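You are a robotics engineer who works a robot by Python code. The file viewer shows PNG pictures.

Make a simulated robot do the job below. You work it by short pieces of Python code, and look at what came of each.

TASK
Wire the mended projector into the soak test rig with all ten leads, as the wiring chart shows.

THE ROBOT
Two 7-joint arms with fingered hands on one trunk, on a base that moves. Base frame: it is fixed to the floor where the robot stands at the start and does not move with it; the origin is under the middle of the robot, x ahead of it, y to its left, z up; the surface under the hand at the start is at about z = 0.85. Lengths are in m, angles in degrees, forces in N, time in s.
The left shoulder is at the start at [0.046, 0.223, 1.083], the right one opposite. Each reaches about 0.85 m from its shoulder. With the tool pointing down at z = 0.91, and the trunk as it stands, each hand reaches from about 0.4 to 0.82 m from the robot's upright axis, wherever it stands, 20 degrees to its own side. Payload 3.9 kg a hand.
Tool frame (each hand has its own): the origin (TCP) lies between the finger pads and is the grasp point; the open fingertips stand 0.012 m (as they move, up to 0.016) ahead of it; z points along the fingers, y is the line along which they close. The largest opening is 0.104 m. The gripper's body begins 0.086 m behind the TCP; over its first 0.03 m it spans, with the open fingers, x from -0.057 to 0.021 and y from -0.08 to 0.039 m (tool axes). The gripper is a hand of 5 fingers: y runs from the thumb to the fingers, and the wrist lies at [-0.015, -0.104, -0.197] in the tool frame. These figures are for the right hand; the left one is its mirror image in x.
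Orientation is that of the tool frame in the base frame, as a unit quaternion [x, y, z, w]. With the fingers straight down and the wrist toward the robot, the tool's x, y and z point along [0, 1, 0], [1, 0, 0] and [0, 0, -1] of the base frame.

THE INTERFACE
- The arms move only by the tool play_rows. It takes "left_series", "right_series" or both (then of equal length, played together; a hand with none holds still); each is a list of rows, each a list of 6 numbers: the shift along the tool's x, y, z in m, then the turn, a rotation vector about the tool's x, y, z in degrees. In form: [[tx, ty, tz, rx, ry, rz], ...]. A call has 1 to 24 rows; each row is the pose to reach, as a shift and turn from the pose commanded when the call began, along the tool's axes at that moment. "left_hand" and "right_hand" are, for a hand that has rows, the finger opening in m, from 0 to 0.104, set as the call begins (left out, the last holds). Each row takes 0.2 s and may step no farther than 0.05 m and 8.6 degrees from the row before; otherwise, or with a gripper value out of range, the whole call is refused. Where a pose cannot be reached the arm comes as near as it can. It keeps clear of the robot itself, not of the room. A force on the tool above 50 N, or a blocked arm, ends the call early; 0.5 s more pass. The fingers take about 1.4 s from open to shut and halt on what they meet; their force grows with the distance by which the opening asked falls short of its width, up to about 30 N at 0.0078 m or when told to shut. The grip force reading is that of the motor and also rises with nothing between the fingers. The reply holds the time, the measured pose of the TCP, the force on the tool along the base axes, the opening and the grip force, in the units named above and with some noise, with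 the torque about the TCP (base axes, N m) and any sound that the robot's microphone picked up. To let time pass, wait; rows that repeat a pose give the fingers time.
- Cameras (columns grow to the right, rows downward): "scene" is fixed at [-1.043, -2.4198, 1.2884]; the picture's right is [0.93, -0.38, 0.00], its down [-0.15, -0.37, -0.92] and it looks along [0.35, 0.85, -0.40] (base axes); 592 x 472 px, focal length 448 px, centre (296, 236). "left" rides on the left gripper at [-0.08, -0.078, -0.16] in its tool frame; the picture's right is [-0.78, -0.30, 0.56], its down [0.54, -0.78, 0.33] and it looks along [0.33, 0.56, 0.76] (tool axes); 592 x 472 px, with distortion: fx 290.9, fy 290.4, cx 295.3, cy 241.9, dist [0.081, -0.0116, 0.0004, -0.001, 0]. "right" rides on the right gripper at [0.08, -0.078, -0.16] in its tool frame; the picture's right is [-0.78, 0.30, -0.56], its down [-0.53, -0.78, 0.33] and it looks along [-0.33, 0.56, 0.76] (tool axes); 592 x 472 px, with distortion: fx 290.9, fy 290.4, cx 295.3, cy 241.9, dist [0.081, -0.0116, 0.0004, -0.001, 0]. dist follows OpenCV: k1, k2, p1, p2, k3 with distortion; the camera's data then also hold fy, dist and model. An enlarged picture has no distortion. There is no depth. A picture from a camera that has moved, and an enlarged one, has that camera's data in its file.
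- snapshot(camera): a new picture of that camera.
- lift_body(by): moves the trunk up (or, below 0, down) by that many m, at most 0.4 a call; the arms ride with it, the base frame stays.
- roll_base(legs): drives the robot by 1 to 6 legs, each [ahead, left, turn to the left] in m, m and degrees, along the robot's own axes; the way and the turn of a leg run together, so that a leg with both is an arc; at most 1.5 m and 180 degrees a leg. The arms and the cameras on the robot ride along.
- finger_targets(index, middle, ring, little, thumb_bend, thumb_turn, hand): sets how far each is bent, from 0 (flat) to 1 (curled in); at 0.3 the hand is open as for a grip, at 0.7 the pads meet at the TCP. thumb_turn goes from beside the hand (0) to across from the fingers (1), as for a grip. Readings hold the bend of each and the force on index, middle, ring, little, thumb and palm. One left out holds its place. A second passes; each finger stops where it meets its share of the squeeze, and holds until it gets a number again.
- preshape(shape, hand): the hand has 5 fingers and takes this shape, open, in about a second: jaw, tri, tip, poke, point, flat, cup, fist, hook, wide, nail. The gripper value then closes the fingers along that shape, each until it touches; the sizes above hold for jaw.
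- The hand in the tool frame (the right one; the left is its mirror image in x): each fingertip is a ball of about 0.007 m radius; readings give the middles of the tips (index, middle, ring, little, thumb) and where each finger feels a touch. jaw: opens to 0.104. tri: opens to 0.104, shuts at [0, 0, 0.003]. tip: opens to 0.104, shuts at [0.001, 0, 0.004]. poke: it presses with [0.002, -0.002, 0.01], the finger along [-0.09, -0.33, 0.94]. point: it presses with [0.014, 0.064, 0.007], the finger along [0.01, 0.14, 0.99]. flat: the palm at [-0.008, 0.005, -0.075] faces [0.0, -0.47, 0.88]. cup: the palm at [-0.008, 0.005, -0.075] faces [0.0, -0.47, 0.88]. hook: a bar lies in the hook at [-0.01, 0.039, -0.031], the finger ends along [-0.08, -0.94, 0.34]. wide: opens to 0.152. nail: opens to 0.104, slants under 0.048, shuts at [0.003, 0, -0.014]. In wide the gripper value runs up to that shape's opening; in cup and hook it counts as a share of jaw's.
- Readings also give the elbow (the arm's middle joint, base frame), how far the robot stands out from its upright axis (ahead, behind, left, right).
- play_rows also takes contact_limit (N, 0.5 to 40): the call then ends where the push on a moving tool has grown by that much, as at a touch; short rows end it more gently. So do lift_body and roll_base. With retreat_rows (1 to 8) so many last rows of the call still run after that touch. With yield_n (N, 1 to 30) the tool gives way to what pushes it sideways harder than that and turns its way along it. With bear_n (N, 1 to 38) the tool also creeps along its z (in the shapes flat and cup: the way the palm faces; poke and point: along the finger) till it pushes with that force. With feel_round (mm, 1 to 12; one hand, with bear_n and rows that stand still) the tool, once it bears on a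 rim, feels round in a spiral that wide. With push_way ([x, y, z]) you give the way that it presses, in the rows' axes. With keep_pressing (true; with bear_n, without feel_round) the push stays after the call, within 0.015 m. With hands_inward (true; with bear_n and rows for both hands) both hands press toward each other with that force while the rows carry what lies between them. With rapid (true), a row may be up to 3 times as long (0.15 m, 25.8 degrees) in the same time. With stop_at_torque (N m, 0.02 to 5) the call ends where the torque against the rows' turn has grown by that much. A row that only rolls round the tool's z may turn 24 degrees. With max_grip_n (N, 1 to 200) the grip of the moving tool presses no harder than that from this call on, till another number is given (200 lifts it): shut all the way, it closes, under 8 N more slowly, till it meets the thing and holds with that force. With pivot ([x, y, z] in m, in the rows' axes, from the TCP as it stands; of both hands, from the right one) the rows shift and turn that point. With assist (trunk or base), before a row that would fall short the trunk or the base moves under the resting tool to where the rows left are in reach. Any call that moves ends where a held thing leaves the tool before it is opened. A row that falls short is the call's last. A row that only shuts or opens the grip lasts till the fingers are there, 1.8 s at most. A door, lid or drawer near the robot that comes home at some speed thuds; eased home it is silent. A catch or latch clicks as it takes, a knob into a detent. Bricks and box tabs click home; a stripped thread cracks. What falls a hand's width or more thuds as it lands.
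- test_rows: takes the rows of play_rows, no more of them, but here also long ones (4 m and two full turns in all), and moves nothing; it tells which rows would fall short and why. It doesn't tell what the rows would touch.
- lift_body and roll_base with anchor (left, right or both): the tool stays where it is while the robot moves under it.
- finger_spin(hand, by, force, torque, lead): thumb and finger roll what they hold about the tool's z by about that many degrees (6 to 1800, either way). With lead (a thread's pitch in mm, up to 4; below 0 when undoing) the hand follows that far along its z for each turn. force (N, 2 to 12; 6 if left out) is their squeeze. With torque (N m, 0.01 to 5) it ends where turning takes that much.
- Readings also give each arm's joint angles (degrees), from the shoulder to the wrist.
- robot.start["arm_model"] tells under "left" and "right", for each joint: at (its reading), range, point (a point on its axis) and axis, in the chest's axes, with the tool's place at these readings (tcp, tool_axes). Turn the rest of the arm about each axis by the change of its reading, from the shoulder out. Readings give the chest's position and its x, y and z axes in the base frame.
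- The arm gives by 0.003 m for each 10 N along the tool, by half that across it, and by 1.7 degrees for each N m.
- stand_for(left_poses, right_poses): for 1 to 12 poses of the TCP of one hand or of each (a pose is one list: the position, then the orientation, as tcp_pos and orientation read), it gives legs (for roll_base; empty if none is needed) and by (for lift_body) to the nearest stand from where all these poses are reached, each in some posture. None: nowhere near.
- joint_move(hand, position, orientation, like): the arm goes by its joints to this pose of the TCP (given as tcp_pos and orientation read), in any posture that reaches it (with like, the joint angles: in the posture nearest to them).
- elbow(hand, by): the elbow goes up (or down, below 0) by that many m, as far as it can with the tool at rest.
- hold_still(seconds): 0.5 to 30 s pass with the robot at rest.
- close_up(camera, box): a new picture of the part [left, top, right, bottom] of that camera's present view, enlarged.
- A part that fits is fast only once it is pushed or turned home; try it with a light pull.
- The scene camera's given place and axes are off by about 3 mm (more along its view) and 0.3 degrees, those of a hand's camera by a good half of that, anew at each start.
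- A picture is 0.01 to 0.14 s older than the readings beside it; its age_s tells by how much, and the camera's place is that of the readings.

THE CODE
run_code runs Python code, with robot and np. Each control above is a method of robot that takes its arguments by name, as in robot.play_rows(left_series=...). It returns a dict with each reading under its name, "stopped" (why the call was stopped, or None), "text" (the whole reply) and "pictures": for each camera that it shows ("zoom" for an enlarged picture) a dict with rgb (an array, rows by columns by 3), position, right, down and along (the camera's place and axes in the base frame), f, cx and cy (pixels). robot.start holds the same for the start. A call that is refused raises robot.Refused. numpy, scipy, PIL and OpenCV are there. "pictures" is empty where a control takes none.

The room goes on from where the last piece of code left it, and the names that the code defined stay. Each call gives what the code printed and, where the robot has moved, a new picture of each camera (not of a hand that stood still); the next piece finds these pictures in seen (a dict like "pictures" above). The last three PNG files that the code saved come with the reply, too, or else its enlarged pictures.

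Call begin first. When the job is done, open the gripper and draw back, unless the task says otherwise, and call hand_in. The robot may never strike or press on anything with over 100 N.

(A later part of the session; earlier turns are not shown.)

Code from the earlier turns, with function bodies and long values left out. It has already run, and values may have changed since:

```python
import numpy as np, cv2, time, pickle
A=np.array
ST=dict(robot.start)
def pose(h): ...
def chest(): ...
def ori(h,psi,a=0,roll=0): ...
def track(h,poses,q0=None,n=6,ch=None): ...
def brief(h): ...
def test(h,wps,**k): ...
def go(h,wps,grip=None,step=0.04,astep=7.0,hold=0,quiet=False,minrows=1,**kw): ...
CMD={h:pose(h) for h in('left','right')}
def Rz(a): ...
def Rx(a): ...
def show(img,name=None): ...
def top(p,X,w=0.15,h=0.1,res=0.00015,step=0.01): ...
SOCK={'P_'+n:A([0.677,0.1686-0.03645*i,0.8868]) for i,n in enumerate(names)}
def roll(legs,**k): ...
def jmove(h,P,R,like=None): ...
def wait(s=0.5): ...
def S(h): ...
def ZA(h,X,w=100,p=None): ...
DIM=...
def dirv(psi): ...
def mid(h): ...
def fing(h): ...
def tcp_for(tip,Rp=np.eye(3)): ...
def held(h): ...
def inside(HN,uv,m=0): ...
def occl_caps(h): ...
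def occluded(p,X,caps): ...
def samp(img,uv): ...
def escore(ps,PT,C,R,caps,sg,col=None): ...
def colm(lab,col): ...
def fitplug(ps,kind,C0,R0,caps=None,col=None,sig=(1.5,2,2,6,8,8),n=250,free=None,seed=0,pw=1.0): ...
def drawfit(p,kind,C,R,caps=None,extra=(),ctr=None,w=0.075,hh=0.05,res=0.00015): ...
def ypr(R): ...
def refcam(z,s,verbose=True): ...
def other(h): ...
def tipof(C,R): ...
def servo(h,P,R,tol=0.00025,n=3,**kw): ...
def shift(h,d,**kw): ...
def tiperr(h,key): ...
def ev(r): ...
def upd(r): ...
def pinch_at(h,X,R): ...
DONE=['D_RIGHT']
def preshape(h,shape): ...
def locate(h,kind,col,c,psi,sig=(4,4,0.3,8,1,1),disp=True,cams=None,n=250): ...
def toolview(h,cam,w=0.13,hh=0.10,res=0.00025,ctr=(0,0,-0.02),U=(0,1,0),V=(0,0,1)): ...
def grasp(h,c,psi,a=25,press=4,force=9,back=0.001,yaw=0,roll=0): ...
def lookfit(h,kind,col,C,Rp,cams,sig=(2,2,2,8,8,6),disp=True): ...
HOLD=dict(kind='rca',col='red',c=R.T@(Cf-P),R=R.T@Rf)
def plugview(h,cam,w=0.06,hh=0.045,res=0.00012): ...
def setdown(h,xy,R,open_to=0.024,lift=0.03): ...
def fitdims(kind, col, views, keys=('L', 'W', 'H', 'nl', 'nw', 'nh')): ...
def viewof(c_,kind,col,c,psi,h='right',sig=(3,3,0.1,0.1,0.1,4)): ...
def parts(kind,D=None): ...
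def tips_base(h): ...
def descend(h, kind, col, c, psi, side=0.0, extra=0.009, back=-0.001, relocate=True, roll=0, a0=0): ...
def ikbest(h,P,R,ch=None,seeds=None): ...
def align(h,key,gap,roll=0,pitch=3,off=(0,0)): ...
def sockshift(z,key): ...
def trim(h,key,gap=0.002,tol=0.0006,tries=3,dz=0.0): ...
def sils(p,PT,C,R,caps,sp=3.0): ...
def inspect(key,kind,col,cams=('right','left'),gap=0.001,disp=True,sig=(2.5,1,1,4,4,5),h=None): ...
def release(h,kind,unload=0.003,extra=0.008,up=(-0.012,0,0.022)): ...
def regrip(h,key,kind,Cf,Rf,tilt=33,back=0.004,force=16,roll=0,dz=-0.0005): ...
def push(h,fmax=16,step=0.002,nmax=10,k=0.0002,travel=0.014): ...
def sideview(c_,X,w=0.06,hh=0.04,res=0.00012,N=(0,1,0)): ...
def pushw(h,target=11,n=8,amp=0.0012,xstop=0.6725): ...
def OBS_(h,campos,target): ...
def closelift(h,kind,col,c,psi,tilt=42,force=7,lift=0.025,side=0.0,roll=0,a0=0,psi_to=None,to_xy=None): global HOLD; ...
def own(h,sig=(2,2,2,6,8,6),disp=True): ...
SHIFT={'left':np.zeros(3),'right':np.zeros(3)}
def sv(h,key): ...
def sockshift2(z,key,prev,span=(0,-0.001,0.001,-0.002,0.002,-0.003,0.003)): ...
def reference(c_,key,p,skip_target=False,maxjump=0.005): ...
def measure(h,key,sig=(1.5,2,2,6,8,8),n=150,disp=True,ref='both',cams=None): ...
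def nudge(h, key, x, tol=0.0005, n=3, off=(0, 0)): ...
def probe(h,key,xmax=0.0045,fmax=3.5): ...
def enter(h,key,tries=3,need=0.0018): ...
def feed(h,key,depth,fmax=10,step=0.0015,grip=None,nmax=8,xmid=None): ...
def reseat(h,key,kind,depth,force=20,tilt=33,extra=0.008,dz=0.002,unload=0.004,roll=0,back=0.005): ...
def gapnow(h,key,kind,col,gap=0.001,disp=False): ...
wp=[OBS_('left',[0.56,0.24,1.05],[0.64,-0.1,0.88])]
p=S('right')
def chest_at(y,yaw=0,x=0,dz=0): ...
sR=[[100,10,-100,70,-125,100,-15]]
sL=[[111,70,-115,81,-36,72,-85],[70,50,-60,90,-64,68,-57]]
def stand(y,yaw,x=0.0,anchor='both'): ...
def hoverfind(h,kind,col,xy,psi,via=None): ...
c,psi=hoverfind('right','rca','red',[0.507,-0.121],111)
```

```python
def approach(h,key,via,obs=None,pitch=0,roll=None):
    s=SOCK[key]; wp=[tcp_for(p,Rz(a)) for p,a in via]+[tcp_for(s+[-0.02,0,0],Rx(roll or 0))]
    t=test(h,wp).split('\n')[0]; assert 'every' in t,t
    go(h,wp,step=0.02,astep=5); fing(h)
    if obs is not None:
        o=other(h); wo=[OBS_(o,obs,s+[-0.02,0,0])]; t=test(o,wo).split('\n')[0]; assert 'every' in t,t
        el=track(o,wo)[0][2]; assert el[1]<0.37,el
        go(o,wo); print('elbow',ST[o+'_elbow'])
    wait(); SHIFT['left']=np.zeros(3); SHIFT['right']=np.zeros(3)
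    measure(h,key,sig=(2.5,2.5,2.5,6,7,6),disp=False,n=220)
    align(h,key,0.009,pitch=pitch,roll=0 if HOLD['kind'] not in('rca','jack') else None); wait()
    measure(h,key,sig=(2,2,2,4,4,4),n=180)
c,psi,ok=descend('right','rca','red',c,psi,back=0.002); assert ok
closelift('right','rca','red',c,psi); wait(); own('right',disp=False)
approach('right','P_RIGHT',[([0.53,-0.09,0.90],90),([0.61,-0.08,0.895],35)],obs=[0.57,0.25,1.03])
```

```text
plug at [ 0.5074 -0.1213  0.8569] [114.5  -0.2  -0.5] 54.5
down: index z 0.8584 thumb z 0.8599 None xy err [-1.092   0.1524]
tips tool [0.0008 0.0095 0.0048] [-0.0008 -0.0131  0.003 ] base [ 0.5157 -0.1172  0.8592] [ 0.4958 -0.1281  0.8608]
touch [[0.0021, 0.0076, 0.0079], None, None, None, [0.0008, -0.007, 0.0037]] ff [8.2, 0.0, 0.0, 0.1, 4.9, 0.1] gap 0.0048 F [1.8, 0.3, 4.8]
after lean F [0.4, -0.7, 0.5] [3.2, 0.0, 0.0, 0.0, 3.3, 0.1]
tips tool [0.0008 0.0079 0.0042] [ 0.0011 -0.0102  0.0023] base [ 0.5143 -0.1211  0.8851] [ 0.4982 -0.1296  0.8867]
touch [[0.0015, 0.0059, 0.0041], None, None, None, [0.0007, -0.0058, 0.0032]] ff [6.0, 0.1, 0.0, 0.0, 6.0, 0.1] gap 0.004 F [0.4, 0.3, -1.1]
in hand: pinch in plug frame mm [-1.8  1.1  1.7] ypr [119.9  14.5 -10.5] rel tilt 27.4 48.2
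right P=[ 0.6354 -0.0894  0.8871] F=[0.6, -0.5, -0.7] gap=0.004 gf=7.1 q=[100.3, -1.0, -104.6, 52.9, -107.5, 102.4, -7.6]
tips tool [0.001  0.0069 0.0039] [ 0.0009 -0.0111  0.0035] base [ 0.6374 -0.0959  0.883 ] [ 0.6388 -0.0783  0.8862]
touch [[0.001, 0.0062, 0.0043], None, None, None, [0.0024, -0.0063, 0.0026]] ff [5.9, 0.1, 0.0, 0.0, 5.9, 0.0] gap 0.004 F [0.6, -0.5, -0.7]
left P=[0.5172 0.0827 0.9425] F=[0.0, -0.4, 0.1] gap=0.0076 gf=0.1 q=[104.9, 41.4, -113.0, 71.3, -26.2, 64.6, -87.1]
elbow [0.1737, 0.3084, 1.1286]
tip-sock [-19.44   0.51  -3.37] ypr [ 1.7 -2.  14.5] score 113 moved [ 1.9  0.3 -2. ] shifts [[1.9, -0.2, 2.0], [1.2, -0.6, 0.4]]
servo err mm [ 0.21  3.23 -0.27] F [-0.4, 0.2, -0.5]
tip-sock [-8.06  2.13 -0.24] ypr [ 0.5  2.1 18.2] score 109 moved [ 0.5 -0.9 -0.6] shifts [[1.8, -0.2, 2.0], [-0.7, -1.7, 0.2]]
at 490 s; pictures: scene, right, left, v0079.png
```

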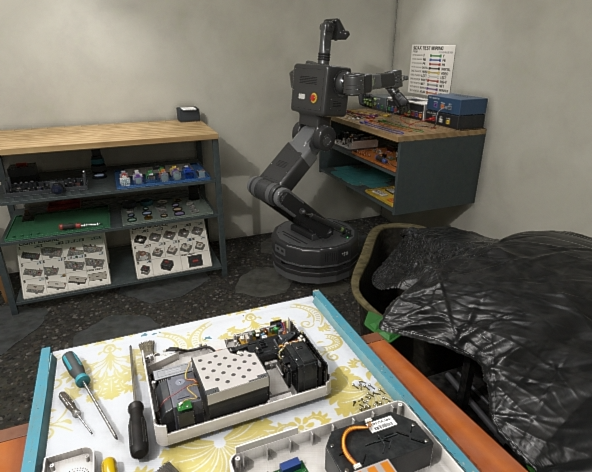

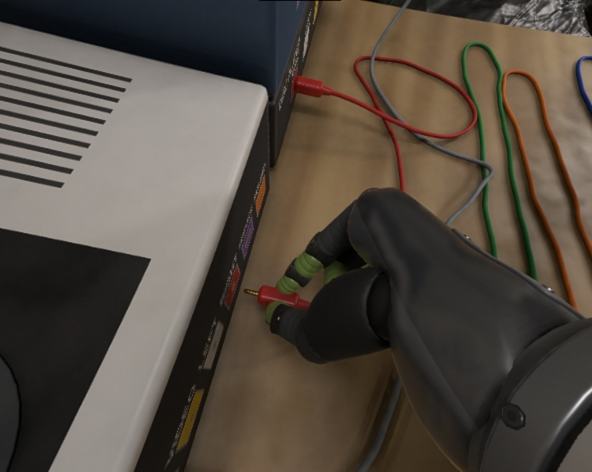

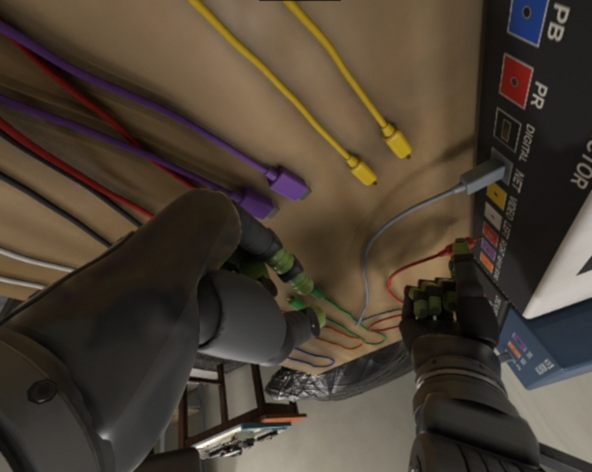

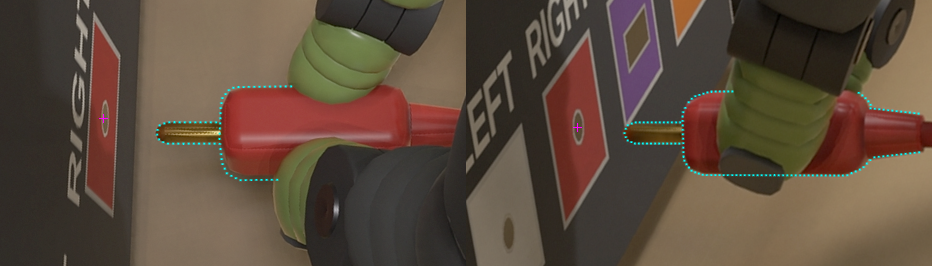

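```python
if enter('right','P_RIGHT',tries=2):
    feed('right','P_RIGHT',0.0105,grip=10,fmax=10)
    measure('right','P_RIGHT',sig=(2,1,1,3,4,4)); fing('right')
```

```text
tip-sock [-4.49 -0.6  -1.58] ypr [-0.1  1.9 18.2] score 112 moved [0.6 0.4 0.4] shifts [[1.8, -0.3, 2.0], [-0.4, -1.4, 0.2]]
  probe [-1.5 -0.3  1. ] F [-0.5  0.1  1. ]
  probe [ 0.4 -0.8 -1.4] F [ 0.8 -0.8 -0.6]
  probe [ 1.3 -0.5  0.1] F [-1.   0.8  0.2]
  probe [ 3.2 -0.3 -0.3] F [-2.9 -0.1 -0.2]
  probe [ 3.3 -0.1 -0.8] F [-2.  -0.2  0.6]
  probe [4.9 0.3 0.7] F [-4.1 -1.1 -0.5]
right refs disagree [('P_LEFT', array([0.6, 0.3, 0.3]), 0.93), ('P_SERVICE', array([ 0.8,  0.7, -0.5]), 0.84), ('P_SOUND', array([ 1. ,  0.6, -0.9]), 0.91)]
tip-sock [ 3.18 -0.47 -0.15] ypr [-0.1  4.8 18.6] score 98 moved [-1.6 -0.8 -1.8] shifts [[1.8, -0.3, 2.1], [0.6, 0.3, 0.3]]
  feed [ 3.8 -0.9 -1.6] F [-6.1 -1.   0.1] ff 10.1 [] 
  feed [ 4.3 -0.9 -0.5] F [-6.8 -1.   0.5] ff 10.2 [] 
  feed [ 5.7 -0.3 -0.9] F [-8.8 -1.  -0.3] ff 10.0 [] 
  feed [ 6.4  0.6 -1.4] F [-9.1 -1.7  0.8] ff 10.4 [] 
  feed [ 7.6  0.  -0.3] F [-9.7 -0.4  1.1] ff 10.1 [] 
  feed [11.4  0.2 -0.3] F [-8.4  0.1  1.8] ff 10.0 [] 
right refs disagree [('P_LEFT', array([-0.8, -1. ,  0.2]), 0.92), ('P_SERVICE', array([-0.9, -0.4,  0.4]), 0.87), ('P_SOUND', array([-0.8, -0.1,  0.4]), 0.87)]
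left refs disagree [('P_LEFT', array([ 0.5, -0.1,  0.7]), 0.9), ('P_SERVICE', array([3.8, 0.3, 2.1]), 0.8)]
tip-sock [ 9.49 -0.22  0.19] ypr [-0.2 -0.  16.8] score 51 moved [-2.  -0.3  2.3] shifts [[0.5, -0.1, 0.7], [-0.8, -0.7, 0.3]]
tips tool [0.0019 0.0093 0.0051] [ 0.     -0.0096  0.0019] base [ 0.6696 -0.0962  0.8836] [ 0.6685 -0.0776  0.8886]
touch [[0.0019, 0.0073, 0.0038], None, None, None, [0.0005, -0.0055, 0.0026]] ff [10.0, 0.1, 0.0, 0.0, 10.9, 0.0] gap 0.0045 F [-8.4, 0.1, 1.8]
at 506 s; pictures: scene, right, v0080.png, v0081.png
```

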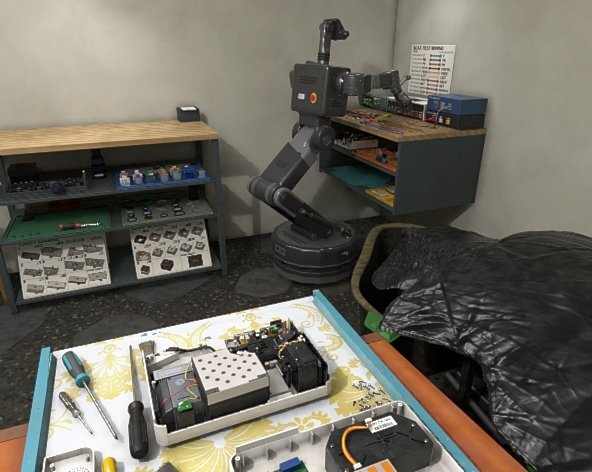

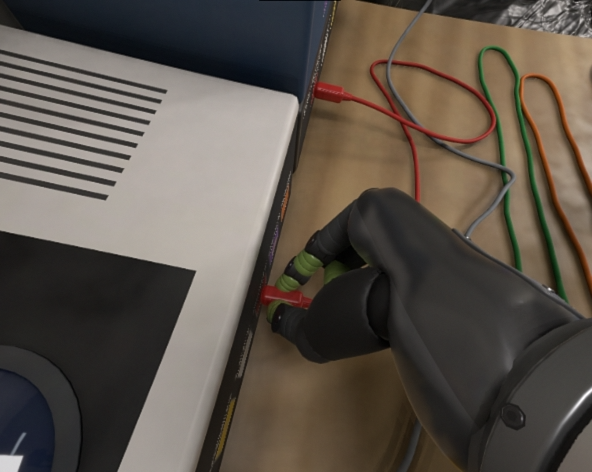

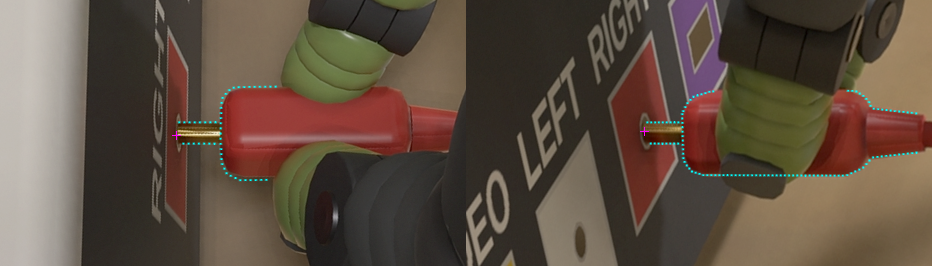

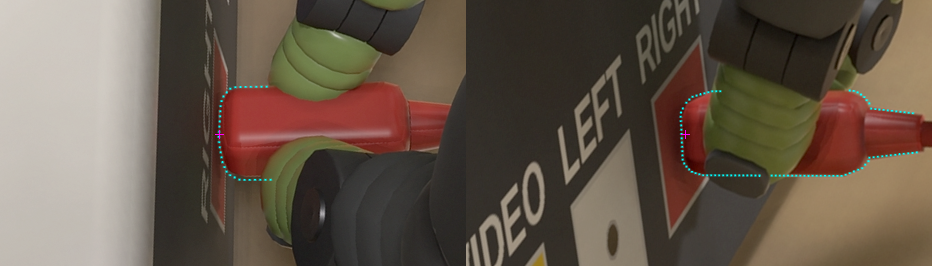

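```python
def finish(h,key,fmax=12,extra=0.008,n=3,up=(-0.015,0,0.025)):
    for i in range(n):
        if -ST[h+'_force'][0]>fmax or (sum(tips_base(h))/2+SHIFT[h])[0]>SOCK[key][0]-0.0095: break
        shift(h,[0.0015,0,0],hold=2,quiet=True); print('  press',ST[h+'_force'])
    release(h,HOLD['kind'],unload=min(0.007,max(0.001,-ST[h+'_force'][0]*0.00045)),extra=extra,up=up)
    g=gapnow(h,key,HOLD['kind'],HOLD['col'],gap=0.0005,disp=True)
    if key not in DONE: DONE.append(key)
    return g
finish('right','P_RIGHT')
go('right',[([0.56,-0.12,0.97],ori('right',45,25)),([0.42,-0.1,0.96],ori('right',92,8))]); wait()
p=S('right'); show(top(p,[0.45,-0.08,0.857],0.45,0.32,0.0005,0.02))
```

```text
press [-10.5, 0.2, 0.8]
  press [-10.9, -1.0, 0.5]
  press [-11.3, 0.6, 0.6]
F before opening [-4.8, 0.7, 1.3]
P_RIGHT front-sock mm [-0.    0.18  0.22] [0.6 0.4 4. ] 104 shifts [[0.5, -0.1, 0.7], [0.2, -1.0, 0.5]]
right P=[ 0.424  -0.1019  0.9578] F=[-0.8, -0.3, -0.2] gap=0.0219 gf=0.1 q=[116.9, 26.6, -99.7, 125.2, -112.8, 86.7, -63.9]
at 518 s; pictures: scene, right, v0082.png, v0083.png
```

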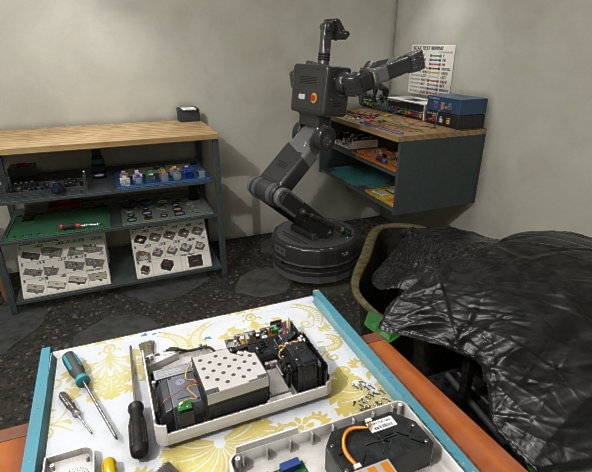

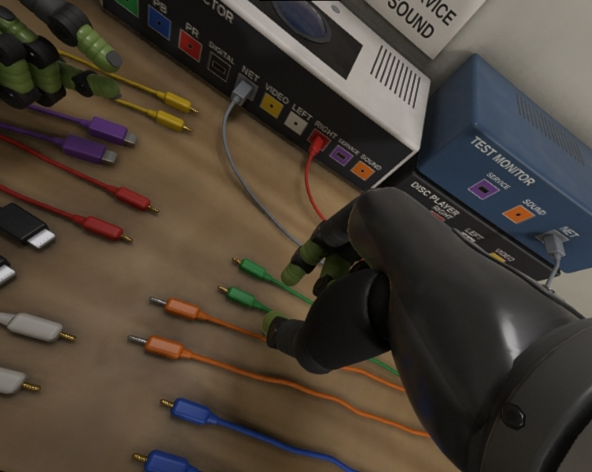

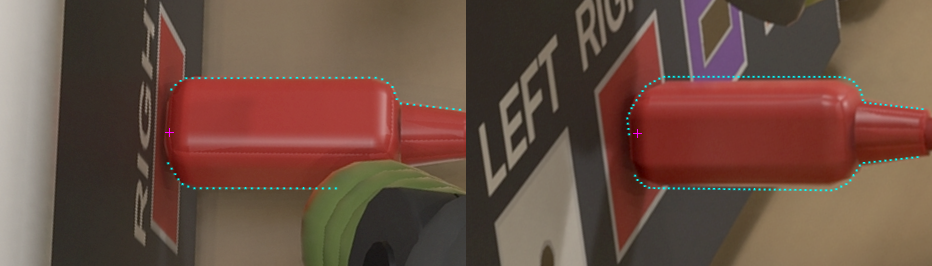

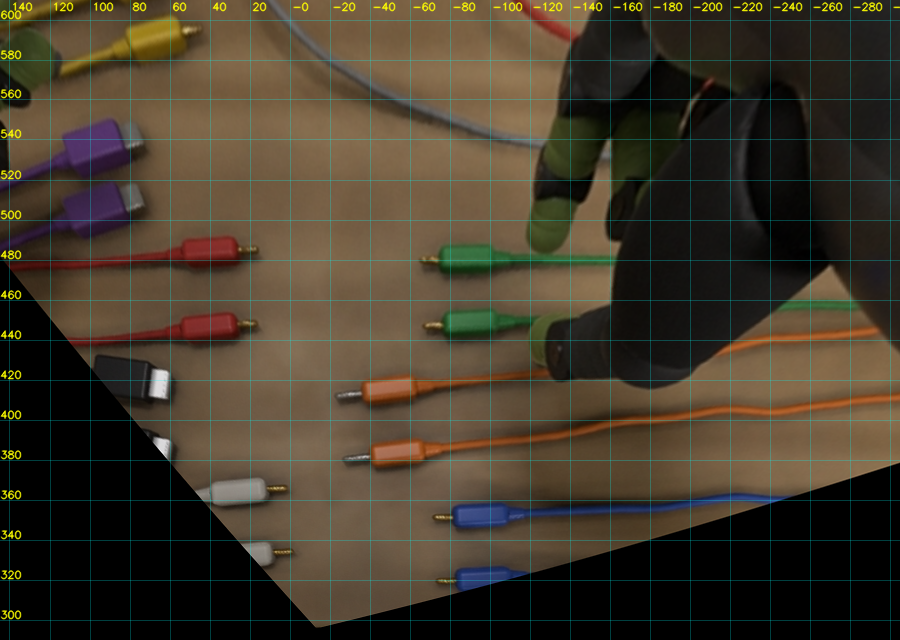

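```python
sLi=[[105,15,-118,65,-104,90,-25]]; sRo=[[64,28,-55,97,-91,62,-31],[110,48,-113,99,-154,37,-10]]
for y,yaw in((-0.25,-25),(-0.25,-35)):
    ch=chest_at(y,yaw); print(y,yaw)
    print(' pick yellow',ikbest('left',[0.59,0.065,0.862],ori('left',-75,0),ch,[[100,40,-80,100,-120,90,-90]]),ikbest('left',[0.59,0.065,0.862],ori('left',-75,42),ch,[[100,40,-80,100,-120,90,-90]]))
    print(' pick green',ikbest('left',[0.48,-0.09,0.862],ori('left',90,0),ch,[[100,30,-104,60,-64,114,29]]),ikbest('left',[0.48,-0.09,0.862],ori('left',90,42),ch,[[100,30,-104,60,-64,114,29]]))
    for k in('G_DIGITAL','P_Y','P_VIDEO','M_SERVICE','D_VIDEO'):
        print(' ',k,ikbest('left',SOCK[k]+[-0.013,0,0.003],ori('left',0,30),ch,sLi),ikbest('left',SOCK[k]+[-0.013,0,0.003],ori('left',0,30,-20),ch,sLi)[1])
    for cp_,k in(([0.55,-0.38,1.02],'P_VIDEO'),([0.45,-0.36,1.02],'P_VIDEO'),([0.42,-0.74,1.02],'D_VIDEO'),([0.5,-0.05,1.02],'G_PB')):
        print('  obs',cp_,ikbest('right',*OBS_('right',cp_,SOCK[k]+[-0.02,0,0]),ch,sRo[:1]))
```

```text
-0.25 -25
 pick yellow (array([  90.,   97.,  -92.,  114., -127.,   65., -113.]), np.float64(0.0), array([0.2507, 0.2401, 1.0999])) (array([ 107.,  112., -115.,  105.,  -85.,   24., -139.]), np.float64(0.0), array([0.1695, 0.2593, 1.0699]))
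 pick green (array([ 102.,   64., -105.,   95.,  -58.,  102.,   55.]), np.float64(0.0), array([0.3964, 0.1271, 1.11  ])) (array([ 105.,   40., -123.,   84.,  -60.,  114.,   79.]), np.float64(0.0), array([0.4499, 0.0058, 1.1274]))
  G_DIGITAL (array([ 107.,   94., -110.,   62., -128.,   55.,  -71.]), np.float64(0.0), array([0.2643, 0.2343, 1.0905])) 0.0
  P_Y (array([ 112.,   87., -115.,   96., -137.,   84.,  -39.]), np.float64(0.0), array([0.3001, 0.2158, 1.0993])) 0.0
  P_VIDEO (array([ 117.,   61., -127.,  100., -124.,   94.,  -14.]), np.float64(0.0), array([0.3983, 0.118 , 1.149 ])) 0.0
  M_SERVICE (array([ 115.,   17., -118.,   69., -102.,  105.,  -10.]), np.float64(0.0), array([ 0.4406, -0.1242,  1.1896])) 0.0
  D_VIDEO (array([  98.,  -11., -119.,   25., -104.,   99.,  -21.]), np.float64(0.0), array([ 0.3854, -0.2725,  1.0959])) 0.0
  obs [0.55, -0.38, 1.02] (array([ 73.,   1., -67.,  78., -86.,  62., -39.]), np.float64(0.0), array([ 0.2245, -0.5891,  0.9779]))
  obs [0.45, -0.36, 1.02] (array([  67.,    5.,  -70.,  103., -116.,   58.,   -2.]), np.float64(0.0), array([ 0.2024, -0.598 ,  0.9427]))
  obs [0.42, -0.74, 1.02] (array([ 58.,  45., -43.,  95., -75.,  72., -50.]), np.float64(0.0), array([ 0.0296, -0.7554,  0.9611]))
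  obs [0.5, -0.05, 1.02] (array([  70.,  -22.,  -90.,   75., -117.,   22.,   -1.]), np.float64(108.0), array([ 0.2437, -0.4536,  0.9672]))
-0.25 -35
 pick yellow (array([  91.,  114.,  -94.,  119., -126.,   62., -114.]), np.float64(0.0), array([0.2422, 0.2269, 1.1074])) (array([ 123.,  133., -114.,  107.,  -90.,   40., -147.]), np.float64(0.0), array([0.1523, 0.2209, 0.9963]))
 pick green (array([ 102.,   81., -104.,  103.,  -60.,  103.,   58.]), np.float64(0.0), array([0.4012, 0.1326, 1.1009])) (array([ 106.,   57., -122.,   94.,  -62.,  114.,   84.]), np.float64(0.0), array([0.4693, 0.0191, 1.1207]))
  G_DIGITAL (array([  97.,  109., -100.,   64., -127.,   53.,  -74.]), np.float64(0.0), array([0.2682, 0.2192, 1.093 ])) 0.0
  P_Y (array([ 108.,  105., -108.,  101., -141.,   85.,  -43.]), np.float64(0.0), array([0.2931, 0.2089, 1.0788])) 0.0
  P_VIDEO (array([ 114.,   81., -119.,  108., -131.,  101.,  -18.]), np.float64(0.0), array([0.401 , 0.1325, 1.1107])) 0.0
  M_SERVICE (array([ 118.,   32., -121.,   82., -102.,  107.,   -4.]), np.float64(0.0), array([ 0.4731, -0.1141,  1.1971])) 0.0
  D_VIDEO (array([ 103.,   10., -120.,   52., -102.,  103.,   -7.]), np.float64(0.0), array([ 0.4485, -0.2459,  1.1294])) 0.0
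  obs [0.55, -0.38, 1.02] (array([ 79., -10., -75.,  66., -76.,  60., -48.]), np.float64(0.0), array([ 0.2014, -0.5676,  1.0076]))
  obs [0.45, -0.36, 1.02] (array([  76.,   -4.,  -80.,   95., -105.,   49.,   -7.]), np.float64(0.0), array([ 0.1804, -0.5985,  0.9871]))
  obs [0.42, -0.74, 1.02] (array([ 65.,  30., -49.,  84., -77.,  75., -54.]), np.float64(0.0), array([ 0.0284, -0.7279,  0.9595]))
  obs [0.5, -0.05, 1.02] (array([  56.,  -22.,  -90.,   82., -125.,   22.,   -7.]), np.float64(154.2), array([ 0.1718, -0.4701,  0.9067]))
at 518 s; pictures: none, as the robot has not moved
```

```python
wp=[([0.45,-0.3,1.0],ori('right',90,15)),OBS_('right',[0.53,-0.40,1.02],SOCK['P_VIDEO']+[-0.02,0,0])]
print(track('right',wp),test('right',wp).split('\n')[0]); go('right',wp)
wp=[([0.55,0.05,0.98],ori('left',-75,20))]; print(track('left',wp)); go('left',wp); print(ST['left_elbow'])
stand(-0.24,-30); print(brief('left')); print(brief('right'))
c,psi=hoverfind('left','rca','yellow',[0.621,0.075],-75); print(ST['left_elbow'])
```

```text
[(array([ 123.,   74.,  -98.,  138., -106.,   77.,  -94.]), np.float64(0.0), array([ 0.2702, -0.6563,  1.1458])), (array([ 100.,   77., -105.,  122.,  -68.,   30.,  -34.]), np.float64(0.0), array([ 0.2642, -0.6639,  1.1003]))] every row is in reach
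right P=[ 0.4915 -0.2243  0.9417] F=[-0.4, -0.5, 0.0] gap=0.0219 gf=0.1 q=[96.6, 77.0, -102.6, 121.9, -69.1, 29.3, -34.4]
[(array([ 128.,   31., -125.,   95.,  -93.,   38., -104.]), np.float64(0.0), array([0.1838, 0.2598, 1.2452]))]
left P=[0.5501 0.0461 0.9815] F=[-0.4, -0.4, 0.0] gap=0.0076 gf=0.0 q=[128.0, 31.0, -124.5, 95.7, -93.8, 38.4, -102.7]
[0.1844, 0.26, 1.2457]
base None [-0.0006, -0.2448, -30.6] [0.518, 0.406, 0.604, 0.284]
elbows [0.2356, 0.2101, 0.963] [0.1991, -0.6243, 1.0606]
left P=[0.5534 0.0394 0.9795] F=[0.4, 1.1, 0.0] gap=0.0076 gf=0.1 q=[156.9, 121.5, -113.5, 124.2, -115.4, 92.9, -129.2]
right P=[ 0.4918 -0.2331  0.941 ] F=[-0.3, -0.9, 0.5] gap=0.0219 gf=0.0 q=[88.6, 4.1, -91.3, 79.6, -59.8, 42.9, -48.3]
left P=[0.6209 0.077  0.8933] F=[-0.3, 0.7, -0.2] gap=0.0186 gf=0.0 q=[139.3, 107.2, -125.0, 111.0, -127.9, 77.6, -127.3]
plug at [0.6215 0.0731 0.8565] [-74.5   0.1   2.6] 67.7
[0.2679, 0.2283, 1.04]
at 536 s; pictures: scene, right, left, v0084.png
```

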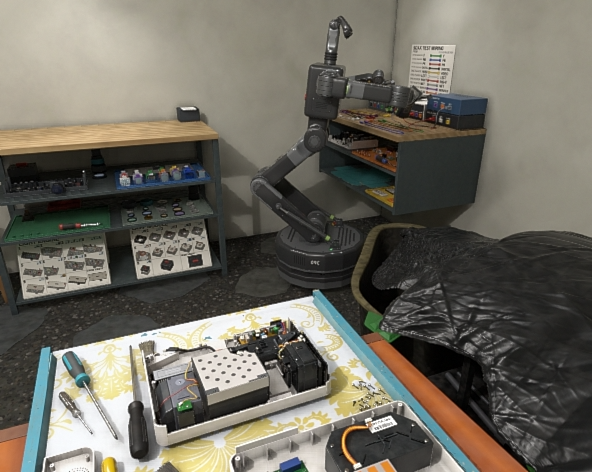

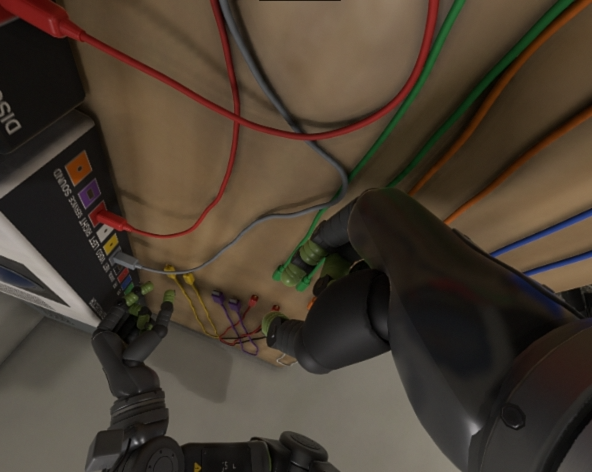

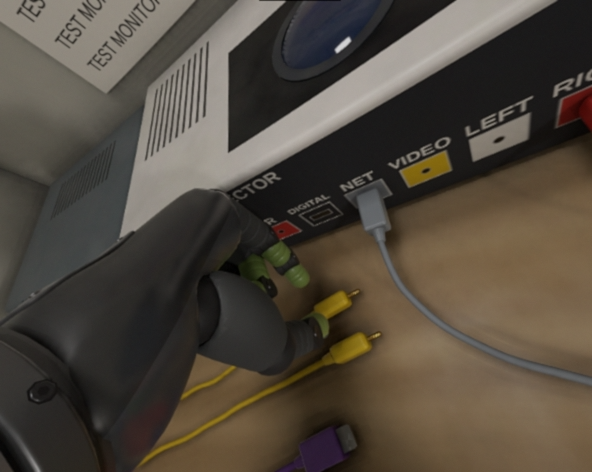

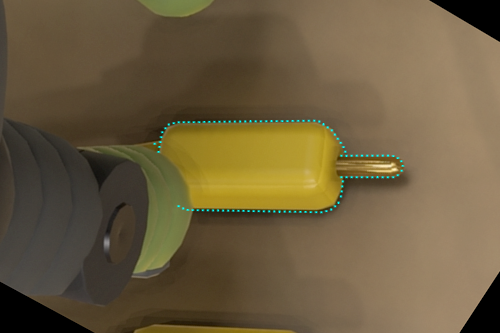

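```python
shift('left',[-0.02,0,0.075])
P,R=CMD['left']; jmove('left',P,R,like=[90,100,-88,116,-125,68,-113])
wp=[([0.62,0.075,0.862],ori('left',-75,0)),([0.62,0.075,0.864],ori('left',-75,42)),([0.61,0.03,0.92],ori('left',-40,35)),([0.635,-0.014,0.886],ori('left',0,30))]
for o in track('left',wp): print(o)
```

```text
left P=[0.6019 0.0774 0.9675] F=[-0.1, -0.4, 0.1] gap=0.0186 gf=0.0 q=[140.1, 105.9, -111.7, 113.8, -121.7, 90.3, -131.2]
None left P=[0.6018 0.0789 0.9685] F=[0.6, 0.1, 0.7] gap=0.0186 gf=0.0 q=[124.4, 104.9, -101.0, 113.7, -119.4, 85.5, -128.7] [0.2633, 0.237, 1.0727]
(array([ 118.,  103., -117.,  110., -128.,   67., -119.]), np.float64(0.0), array([0.2674, 0.236 , 1.0771]))
(array([ 130.,  122., -124.,  100.,  -92.,   38., -144.]), np.float64(0.0), array([0.1846, 0.2433, 1.0094]))
(array([ 140.,  115., -128.,  127., -145.,   77.,  -70.]), np.float64(0.0), array([0.2312, 0.2347, 1.0119]))
(array([ 127.,   70., -139.,  112., -124.,   97.,   -7.]), np.float64(0.0), array([0.3993, 0.1348, 1.1601]))
at 540 s; pictures: scene, left
```

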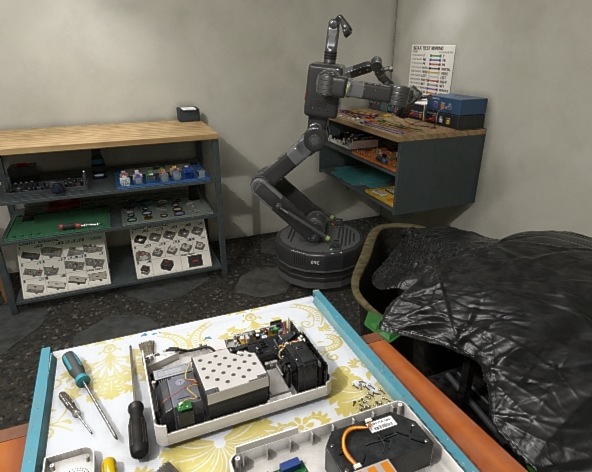

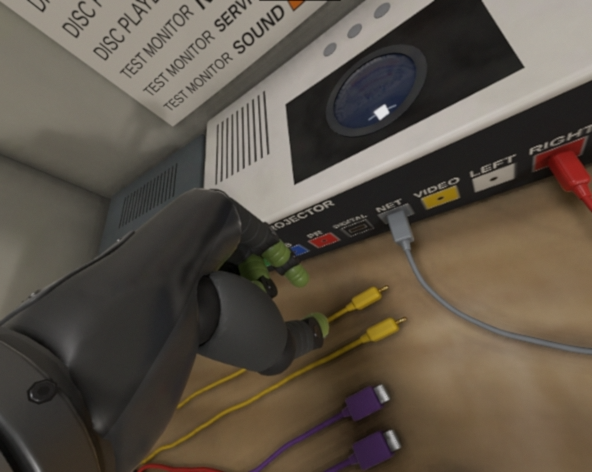

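```python
c,psi,ok=descend('left','rca','yellow',c,psi,back=0.002); assert ok
closelift('left','rca','yellow',c,psi); wait(); own('left',disp=False); print(ST['left_elbow'])
approach('left','P_VIDEO',[([0.625,0.05,0.92],-65),([0.635,0.0,0.912],-20)])
```

```text
plug at [0.621  0.074  0.8568] [-74.3  -0.2   0.3] 41.2
down: index z 0.8594 thumb z 0.8605 [[-0.0042, 0.0188, 0.0123], None, None, None, None] xy err [-1.7756 -0.4395]
tips tool [-0.0004  0.0121  0.0042] [ 0.0002 -0.0121  0.0026] base [0.6349 0.0792 0.8587] [0.6114 0.0732 0.8603]
touch [[-0.0023, 0.0108, 0.0062], None, None, None, [0.0001, -0.0056, 0.003]] ff [6.5, 0.0, 0.0, 0.0, 3.7, 0.1] gap 0.01 F [0.7, 0.7, 3.0]
after lean F [-0.2, 0.9, 0.0] [3.7, 0.0, 0.1, 0.0, 3.6, 0.0]
tips tool [-0.002   0.0091  0.004 ] [-0.0009 -0.0077  0.0031] base [0.6307 0.0767 0.8865] [0.6141 0.0734 0.8865]
touch [[-0.0012, 0.0065, 0.0037], None, None, None, [-0.0017, -0.005, 0.0026]] ff [6.6, 0.0, 0.0, 0.0, 6.6, 0.0] gap 0.0044 F [-0.6, -0.6, -0.3]
in hand: pinch in plug frame mm [1.3 0.3 0.5] ypr [-74.   11.5   6.2] rel tilt 30.6 48.4
[0.1839, 0.2462, 1.0367]
left P=[ 0.6379 -0.0132  0.8843] F=[0.3, 1.1, -0.5] gap=0.0041 gf=6.9 q=[104.1, 79.0, -108.0, 113.4, -129.0, 99.9, -13.1]
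tips tool [-0.002   0.0091  0.004 ] [-0.0018 -0.0084  0.0031] base [ 0.6416 -0.0044  0.8809] [ 0.641  -0.0217  0.8835]
touch [[-0.0024, 0.0073, 0.0035], None, None, None, [-0.0018, -0.0054, 0.003]] ff [6.8, 0.1, 0.0, 0.1, 6.7, 0.0] gap 0.0041 F [0.3, 1.1, -0.5]
tip-sock [-18.07  -1.24  -2.77] ypr [-3.   3.6 -3.6] score 100 moved [ 2.5 -1.3 -3. ] shifts [[1.5, -0.8, 0.3], [0.8, -1.0, -2.0]]
servo err mm [-0.82 -1.66 -1.41] F [0.4, 0.5, 0.4]
tip-sock [-8.91 -1.11 -0.93] ypr [ 0.2  2.  -7.5] score 105 moved [ 0.9  0.5 -0.8] shifts [[1.4, -0.5, 0.3], [0.8, -0.9, -1.9]]
at 561 s; pictures: scene, left, v0085.png
```

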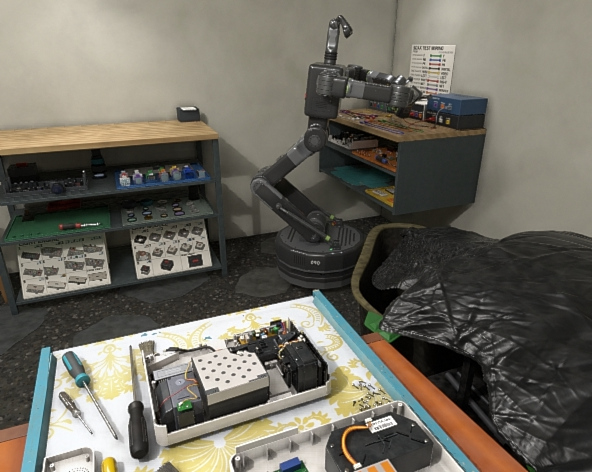

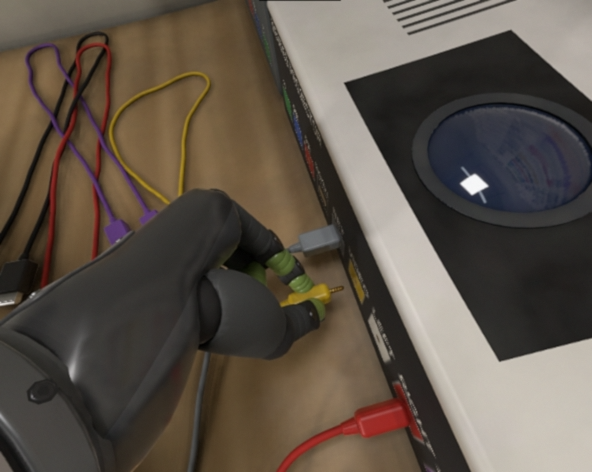

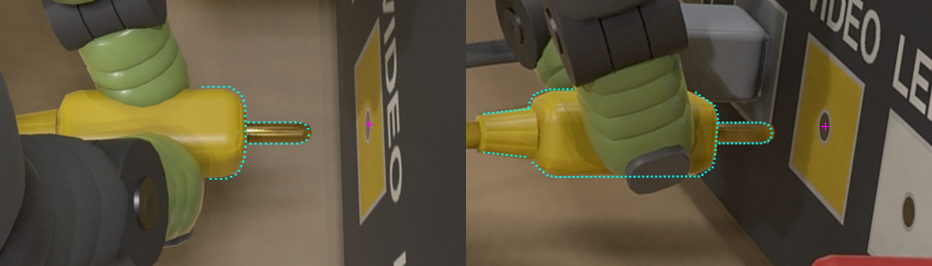

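```python
if enter('left','P_VIDEO',tries=2):
    feed('left','P_VIDEO',0.0105,grip=10,fmax=11.5,nmax=9)
    measure('left','P_VIDEO',sig=(2,1,1,3,4,4)); fing('left')
```

```text
tip-sock [-5.28 -1.74 -0.5 ] ypr [-2.1  1.8 -6.9] score 110 moved [-0.3 -0.5 -0.5] shifts [[0.4, -0.9, 0.1], [0.8, -0.9, -1.9]]
  probe [-2.1 -0.5 -1.1] F [-0.4  0.4 -1.3]
  probe [0.7 0.9 0.3] F [ 0.3 -0.1  0.1]
  probe [ 1.5 -0.   0.6] F [-1.9  0.  -0.4]
  probe [1.6 0.1 1. ] F [-2.9  0.4 -0.4]
  probe [ 4.1 -0.7  0.2] F [-3.6 -0.4 -0.2]
right keeps old shift
tip-sock [2.39 0.12 0.03] ypr [ -2.6  -2.6 -10.5] score 81 moved [-1.7  1.   1.6] shifts [[2.4, -0.5, 0.5], [0.8, -0.9, -1.9]]
  feed [ 2.9  1.3 -0.7] F [-3.5  0.1  0.1] ff 8.9 [] 
  feed [4.3 1.4 0.7] F [-7.2  0.9  0.4] ff 8.9 [] 
  feed [5.5 2.1 0.9] F [-9.1  0.2  1.1] ff 9.3 [] 
  feed [ 6.7 -0.4  1.4] F [-10.7   0.    1.4] ff 9.5 [] 
  feed [ 6.9  0.6 -1.2] F [-11.1  -1.2   1.3] ff 9.5 [] 
  feed [9.  0.6 0.5] F [-11.7  -0.1   1.1] ff 9.6 [] 
right keeps old shift
tip-sock [ 4.92 -0.15  0.45] ypr [ -4.2  -1.  -11.9] score 68 moved [-4.  -0.  -0.8] shifts [[0.6, -2.2, 0.2], [0.8, -0.9, -1.9]]
tips tool [-0.0008  0.0103  0.0041] [ 0.001  -0.0075  0.0034] base [ 0.6683 -0.0027  0.8859] [ 0.6674 -0.0205  0.8877]
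touch [[-0.0012, 0.0086, 0.0032], None, None, None, [-0.001, -0.0037, 0.0029]] ff [9.6, 0.0, 0.0, 0.0, 10.6, 0.0] gap 0.0024 F [-11.7, -0.1, 1.1]
at 572 s; pictures: scene, right, left, v0086.png, v0087.png
```

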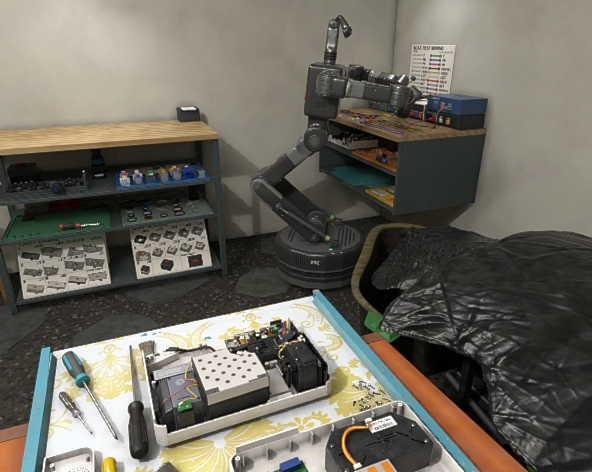

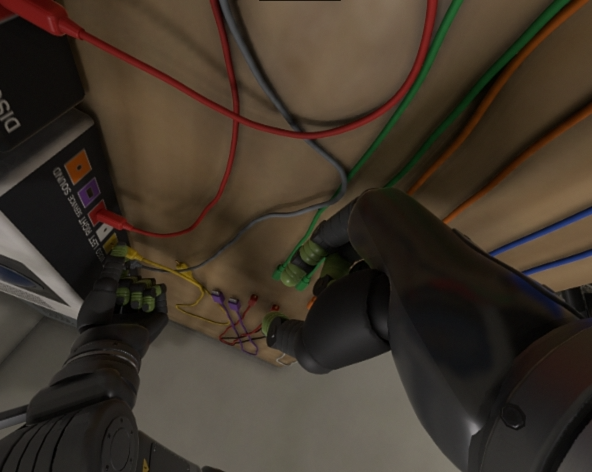

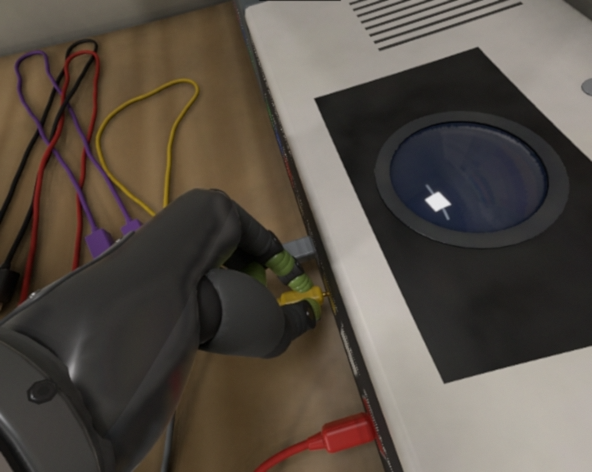

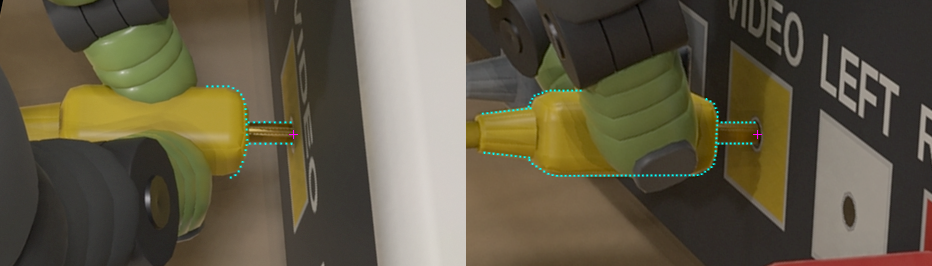

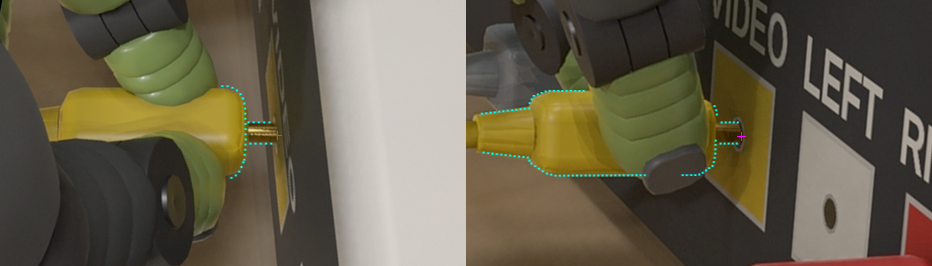

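```python
def straighten(h,key,rounds=3,fmax=14,grip=12):
    D=DIM[HOLD['kind']]
    for i in range(rounds):
        C,Rp=held(h); y,p,_=np.radians(ypr(Rp)); arm=0.02
        if tiperr(h,key)[0]>D['nl']-0.0009: return True
        d=A([0.0005,np.clip(1.3*arm*np.sin(y),-.002,.002),np.clip(1.3*arm*np.sin(p),-.002,.002)])
        x0=pose(h)[0][0]; shift(h,d,hold=2,quiet=True,grip=0.0,max_grip_n=grip); print('  str',(d*1000).round(1),'dx %.1f'%((pose(h)[0][0]-x0)*1000),ST[h+'_force'])
        for j in range(3):
            if -ST[h+'_force'][0]>fmax-2 or (sum(tips_base(h))/2+SHIFT[h])[0]>SOCK[key][0]-0.0095 or tiperr(h,key)[0]>D['nl']+0.0005: break
            shift(h,[0.0015,0,0],hold=2,quiet=True); print('  push dx %.1f'%((pose(h)[0][0]-x0)*1000),ST[h+'_force'])
        measure(h,key,sig=(2,1,1,3,4,4),disp=False)
        if (sum(tips_base(h))/2+SHIFT[h])[0]>SOCK[key][0]-0.0095: break
    return tiperr(h,key)[0]>D['nl']-0.0009
print(straighten('left','P_VIDEO',rounds=2)); show(HOLD['img']); fing('left')
```

```text
str [ 0.5 -1.9 -0.5] dx 1.6 [-8.2, -0.3, 0.8]
  push dx 1.5 [-8.7, 0.4, 1.1]
  push dx 2.0 [-10.6, -0.3, 3.1]
  push dx 2.0 [-12.3, 0.0, 2.7]
right keeps old shift
tip-sock [ 9.36 -1.43  0.93] ypr [ -3.    1.  -14.9] score 56 moved [2.4 0.2 1.1] shifts [[0.6, -1.1, 0.3], [0.8, -0.9, -1.9]]
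True
tips tool [-0.0009  0.0093  0.0044] [-0.0012 -0.0067  0.0033] base [ 0.6705 -0.0057  0.8843] [ 0.6713 -0.0215  0.8871]
touch [[-0.0006, 0.0081, 0.004], None, None, None, [-0.0012, -0.0045, 0.0026]] ff [11.9, 0.0, 0.0, 0.0, 11.9, 0.0] gap 0.0022 F [-12.3, 0.0, 2.7]
at 574 s; pictures: scene, left, v0088.png
```

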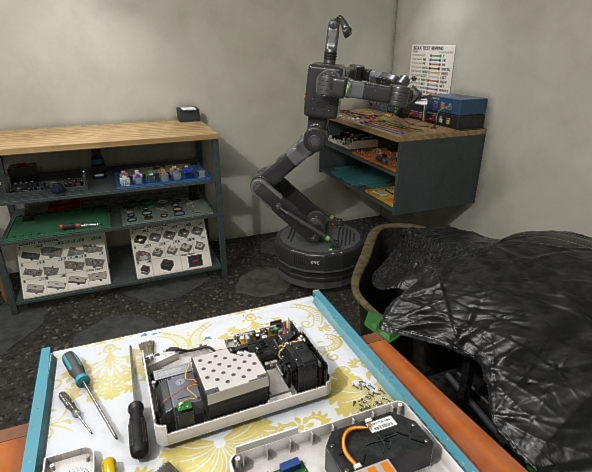

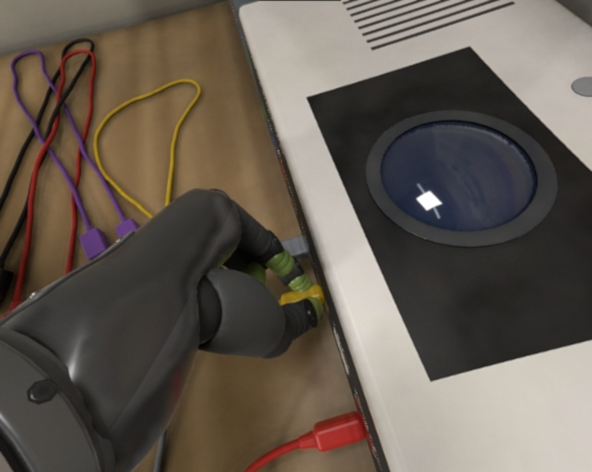

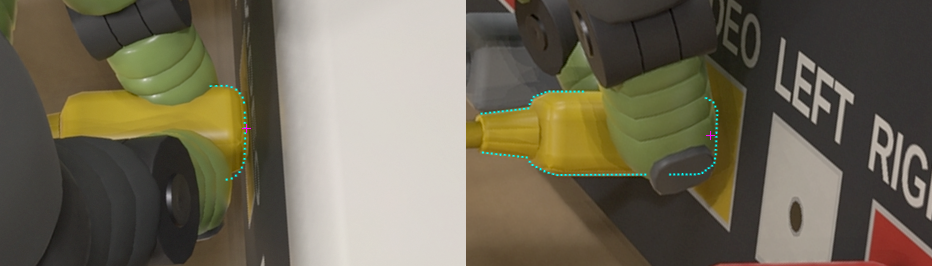

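```python
finish('left','P_VIDEO',extra=0.007)
go('left',[([0.60,0.0,0.96],ori('left',-20,25)),([0.57,0.08,0.97],ori('left',-70,10))]); wait(); print(ST['left_elbow'])
p=S('left'); show(top(p,[0.56,0.1,0.857],0.45,0.3,0.0005,0.02))
```

```text
F before opening [-4.3, 1.5, 1.6]
right keeps old shift
P_VIDEO front-sock mm [-0.35 -0.5   1.16] [ 0.3 -0.1 -7.1] 128 shifts [[1.5, -0.7, 0.6], [0.8, -0.9, -1.9]]
left P=[0.5699 0.0798 0.9698] F=[-0.2, 0.1, 0.0] gap=0.0171 gf=0.1 q=[113.3, 113.4, -89.1, 120.0, -113.6, 79.6, -121.1]
[0.2143, 0.2523, 1.0693]
at 583 s; pictures: scene, left, v0089.png, v0090.png
```

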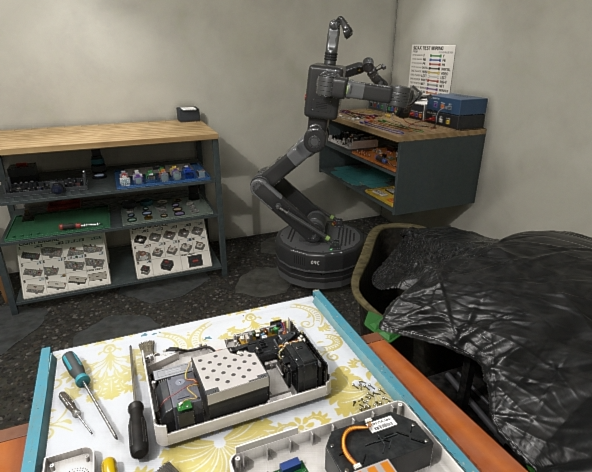

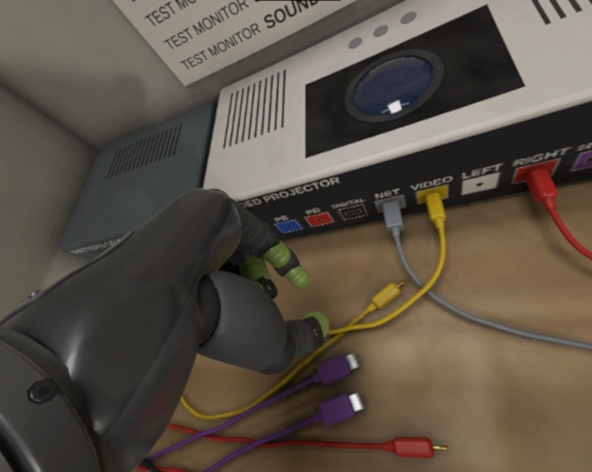

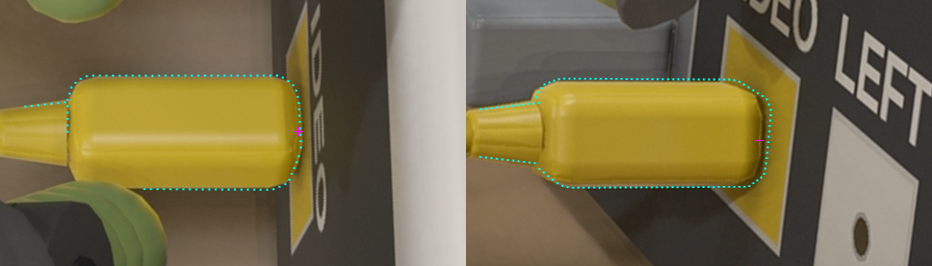

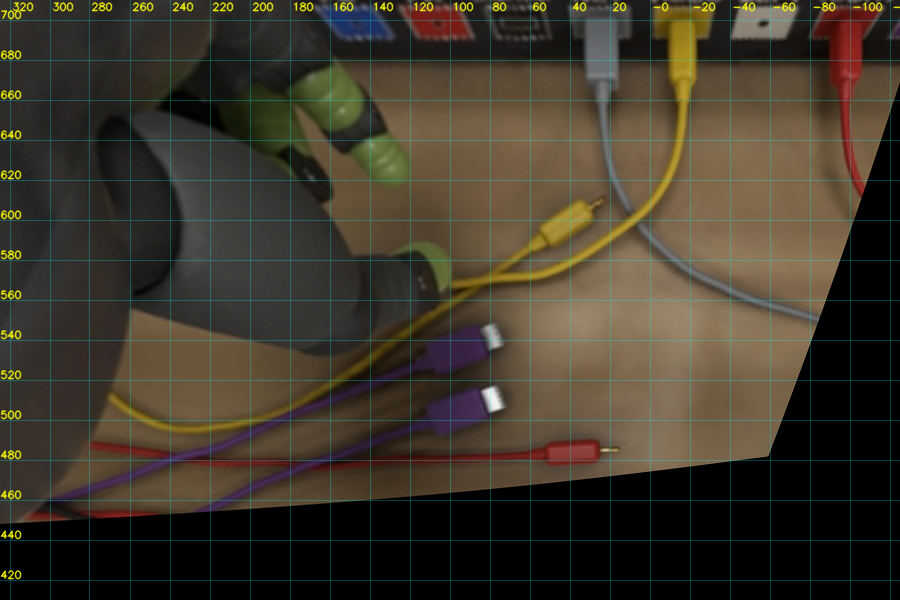

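```python
c,psi=hoverfind('left','rca','yellow',[0.599,0.042],-57)
c,psi,ok=descend('left','rca','yellow',c,psi,back=0.002,side=0.002,extra=0.008); print(ok)
show(ZA('left',c,130)['rgb'])
```

```text
left P=[0.5972 0.0431 0.8933] F=[0.7, 0.3, 0.1] gap=0.0188 gf=0.0 q=[102.1, 97.3, -97.5, 118.0, -128.3, 85.9, -93.8]
plug at [0.5992 0.0411 0.8566] [-56.3   0.3   3.8] 41.9
plug at [0.5987 0.0395 0.8569] [-55.4  -0.    0.3] 27.8
down: index z 0.8605 thumb z 0.8614 None xy err [ 0.0465 -2.9423]
True
at 588 s; pictures: scene, left, v0091.png, v0092.png
```

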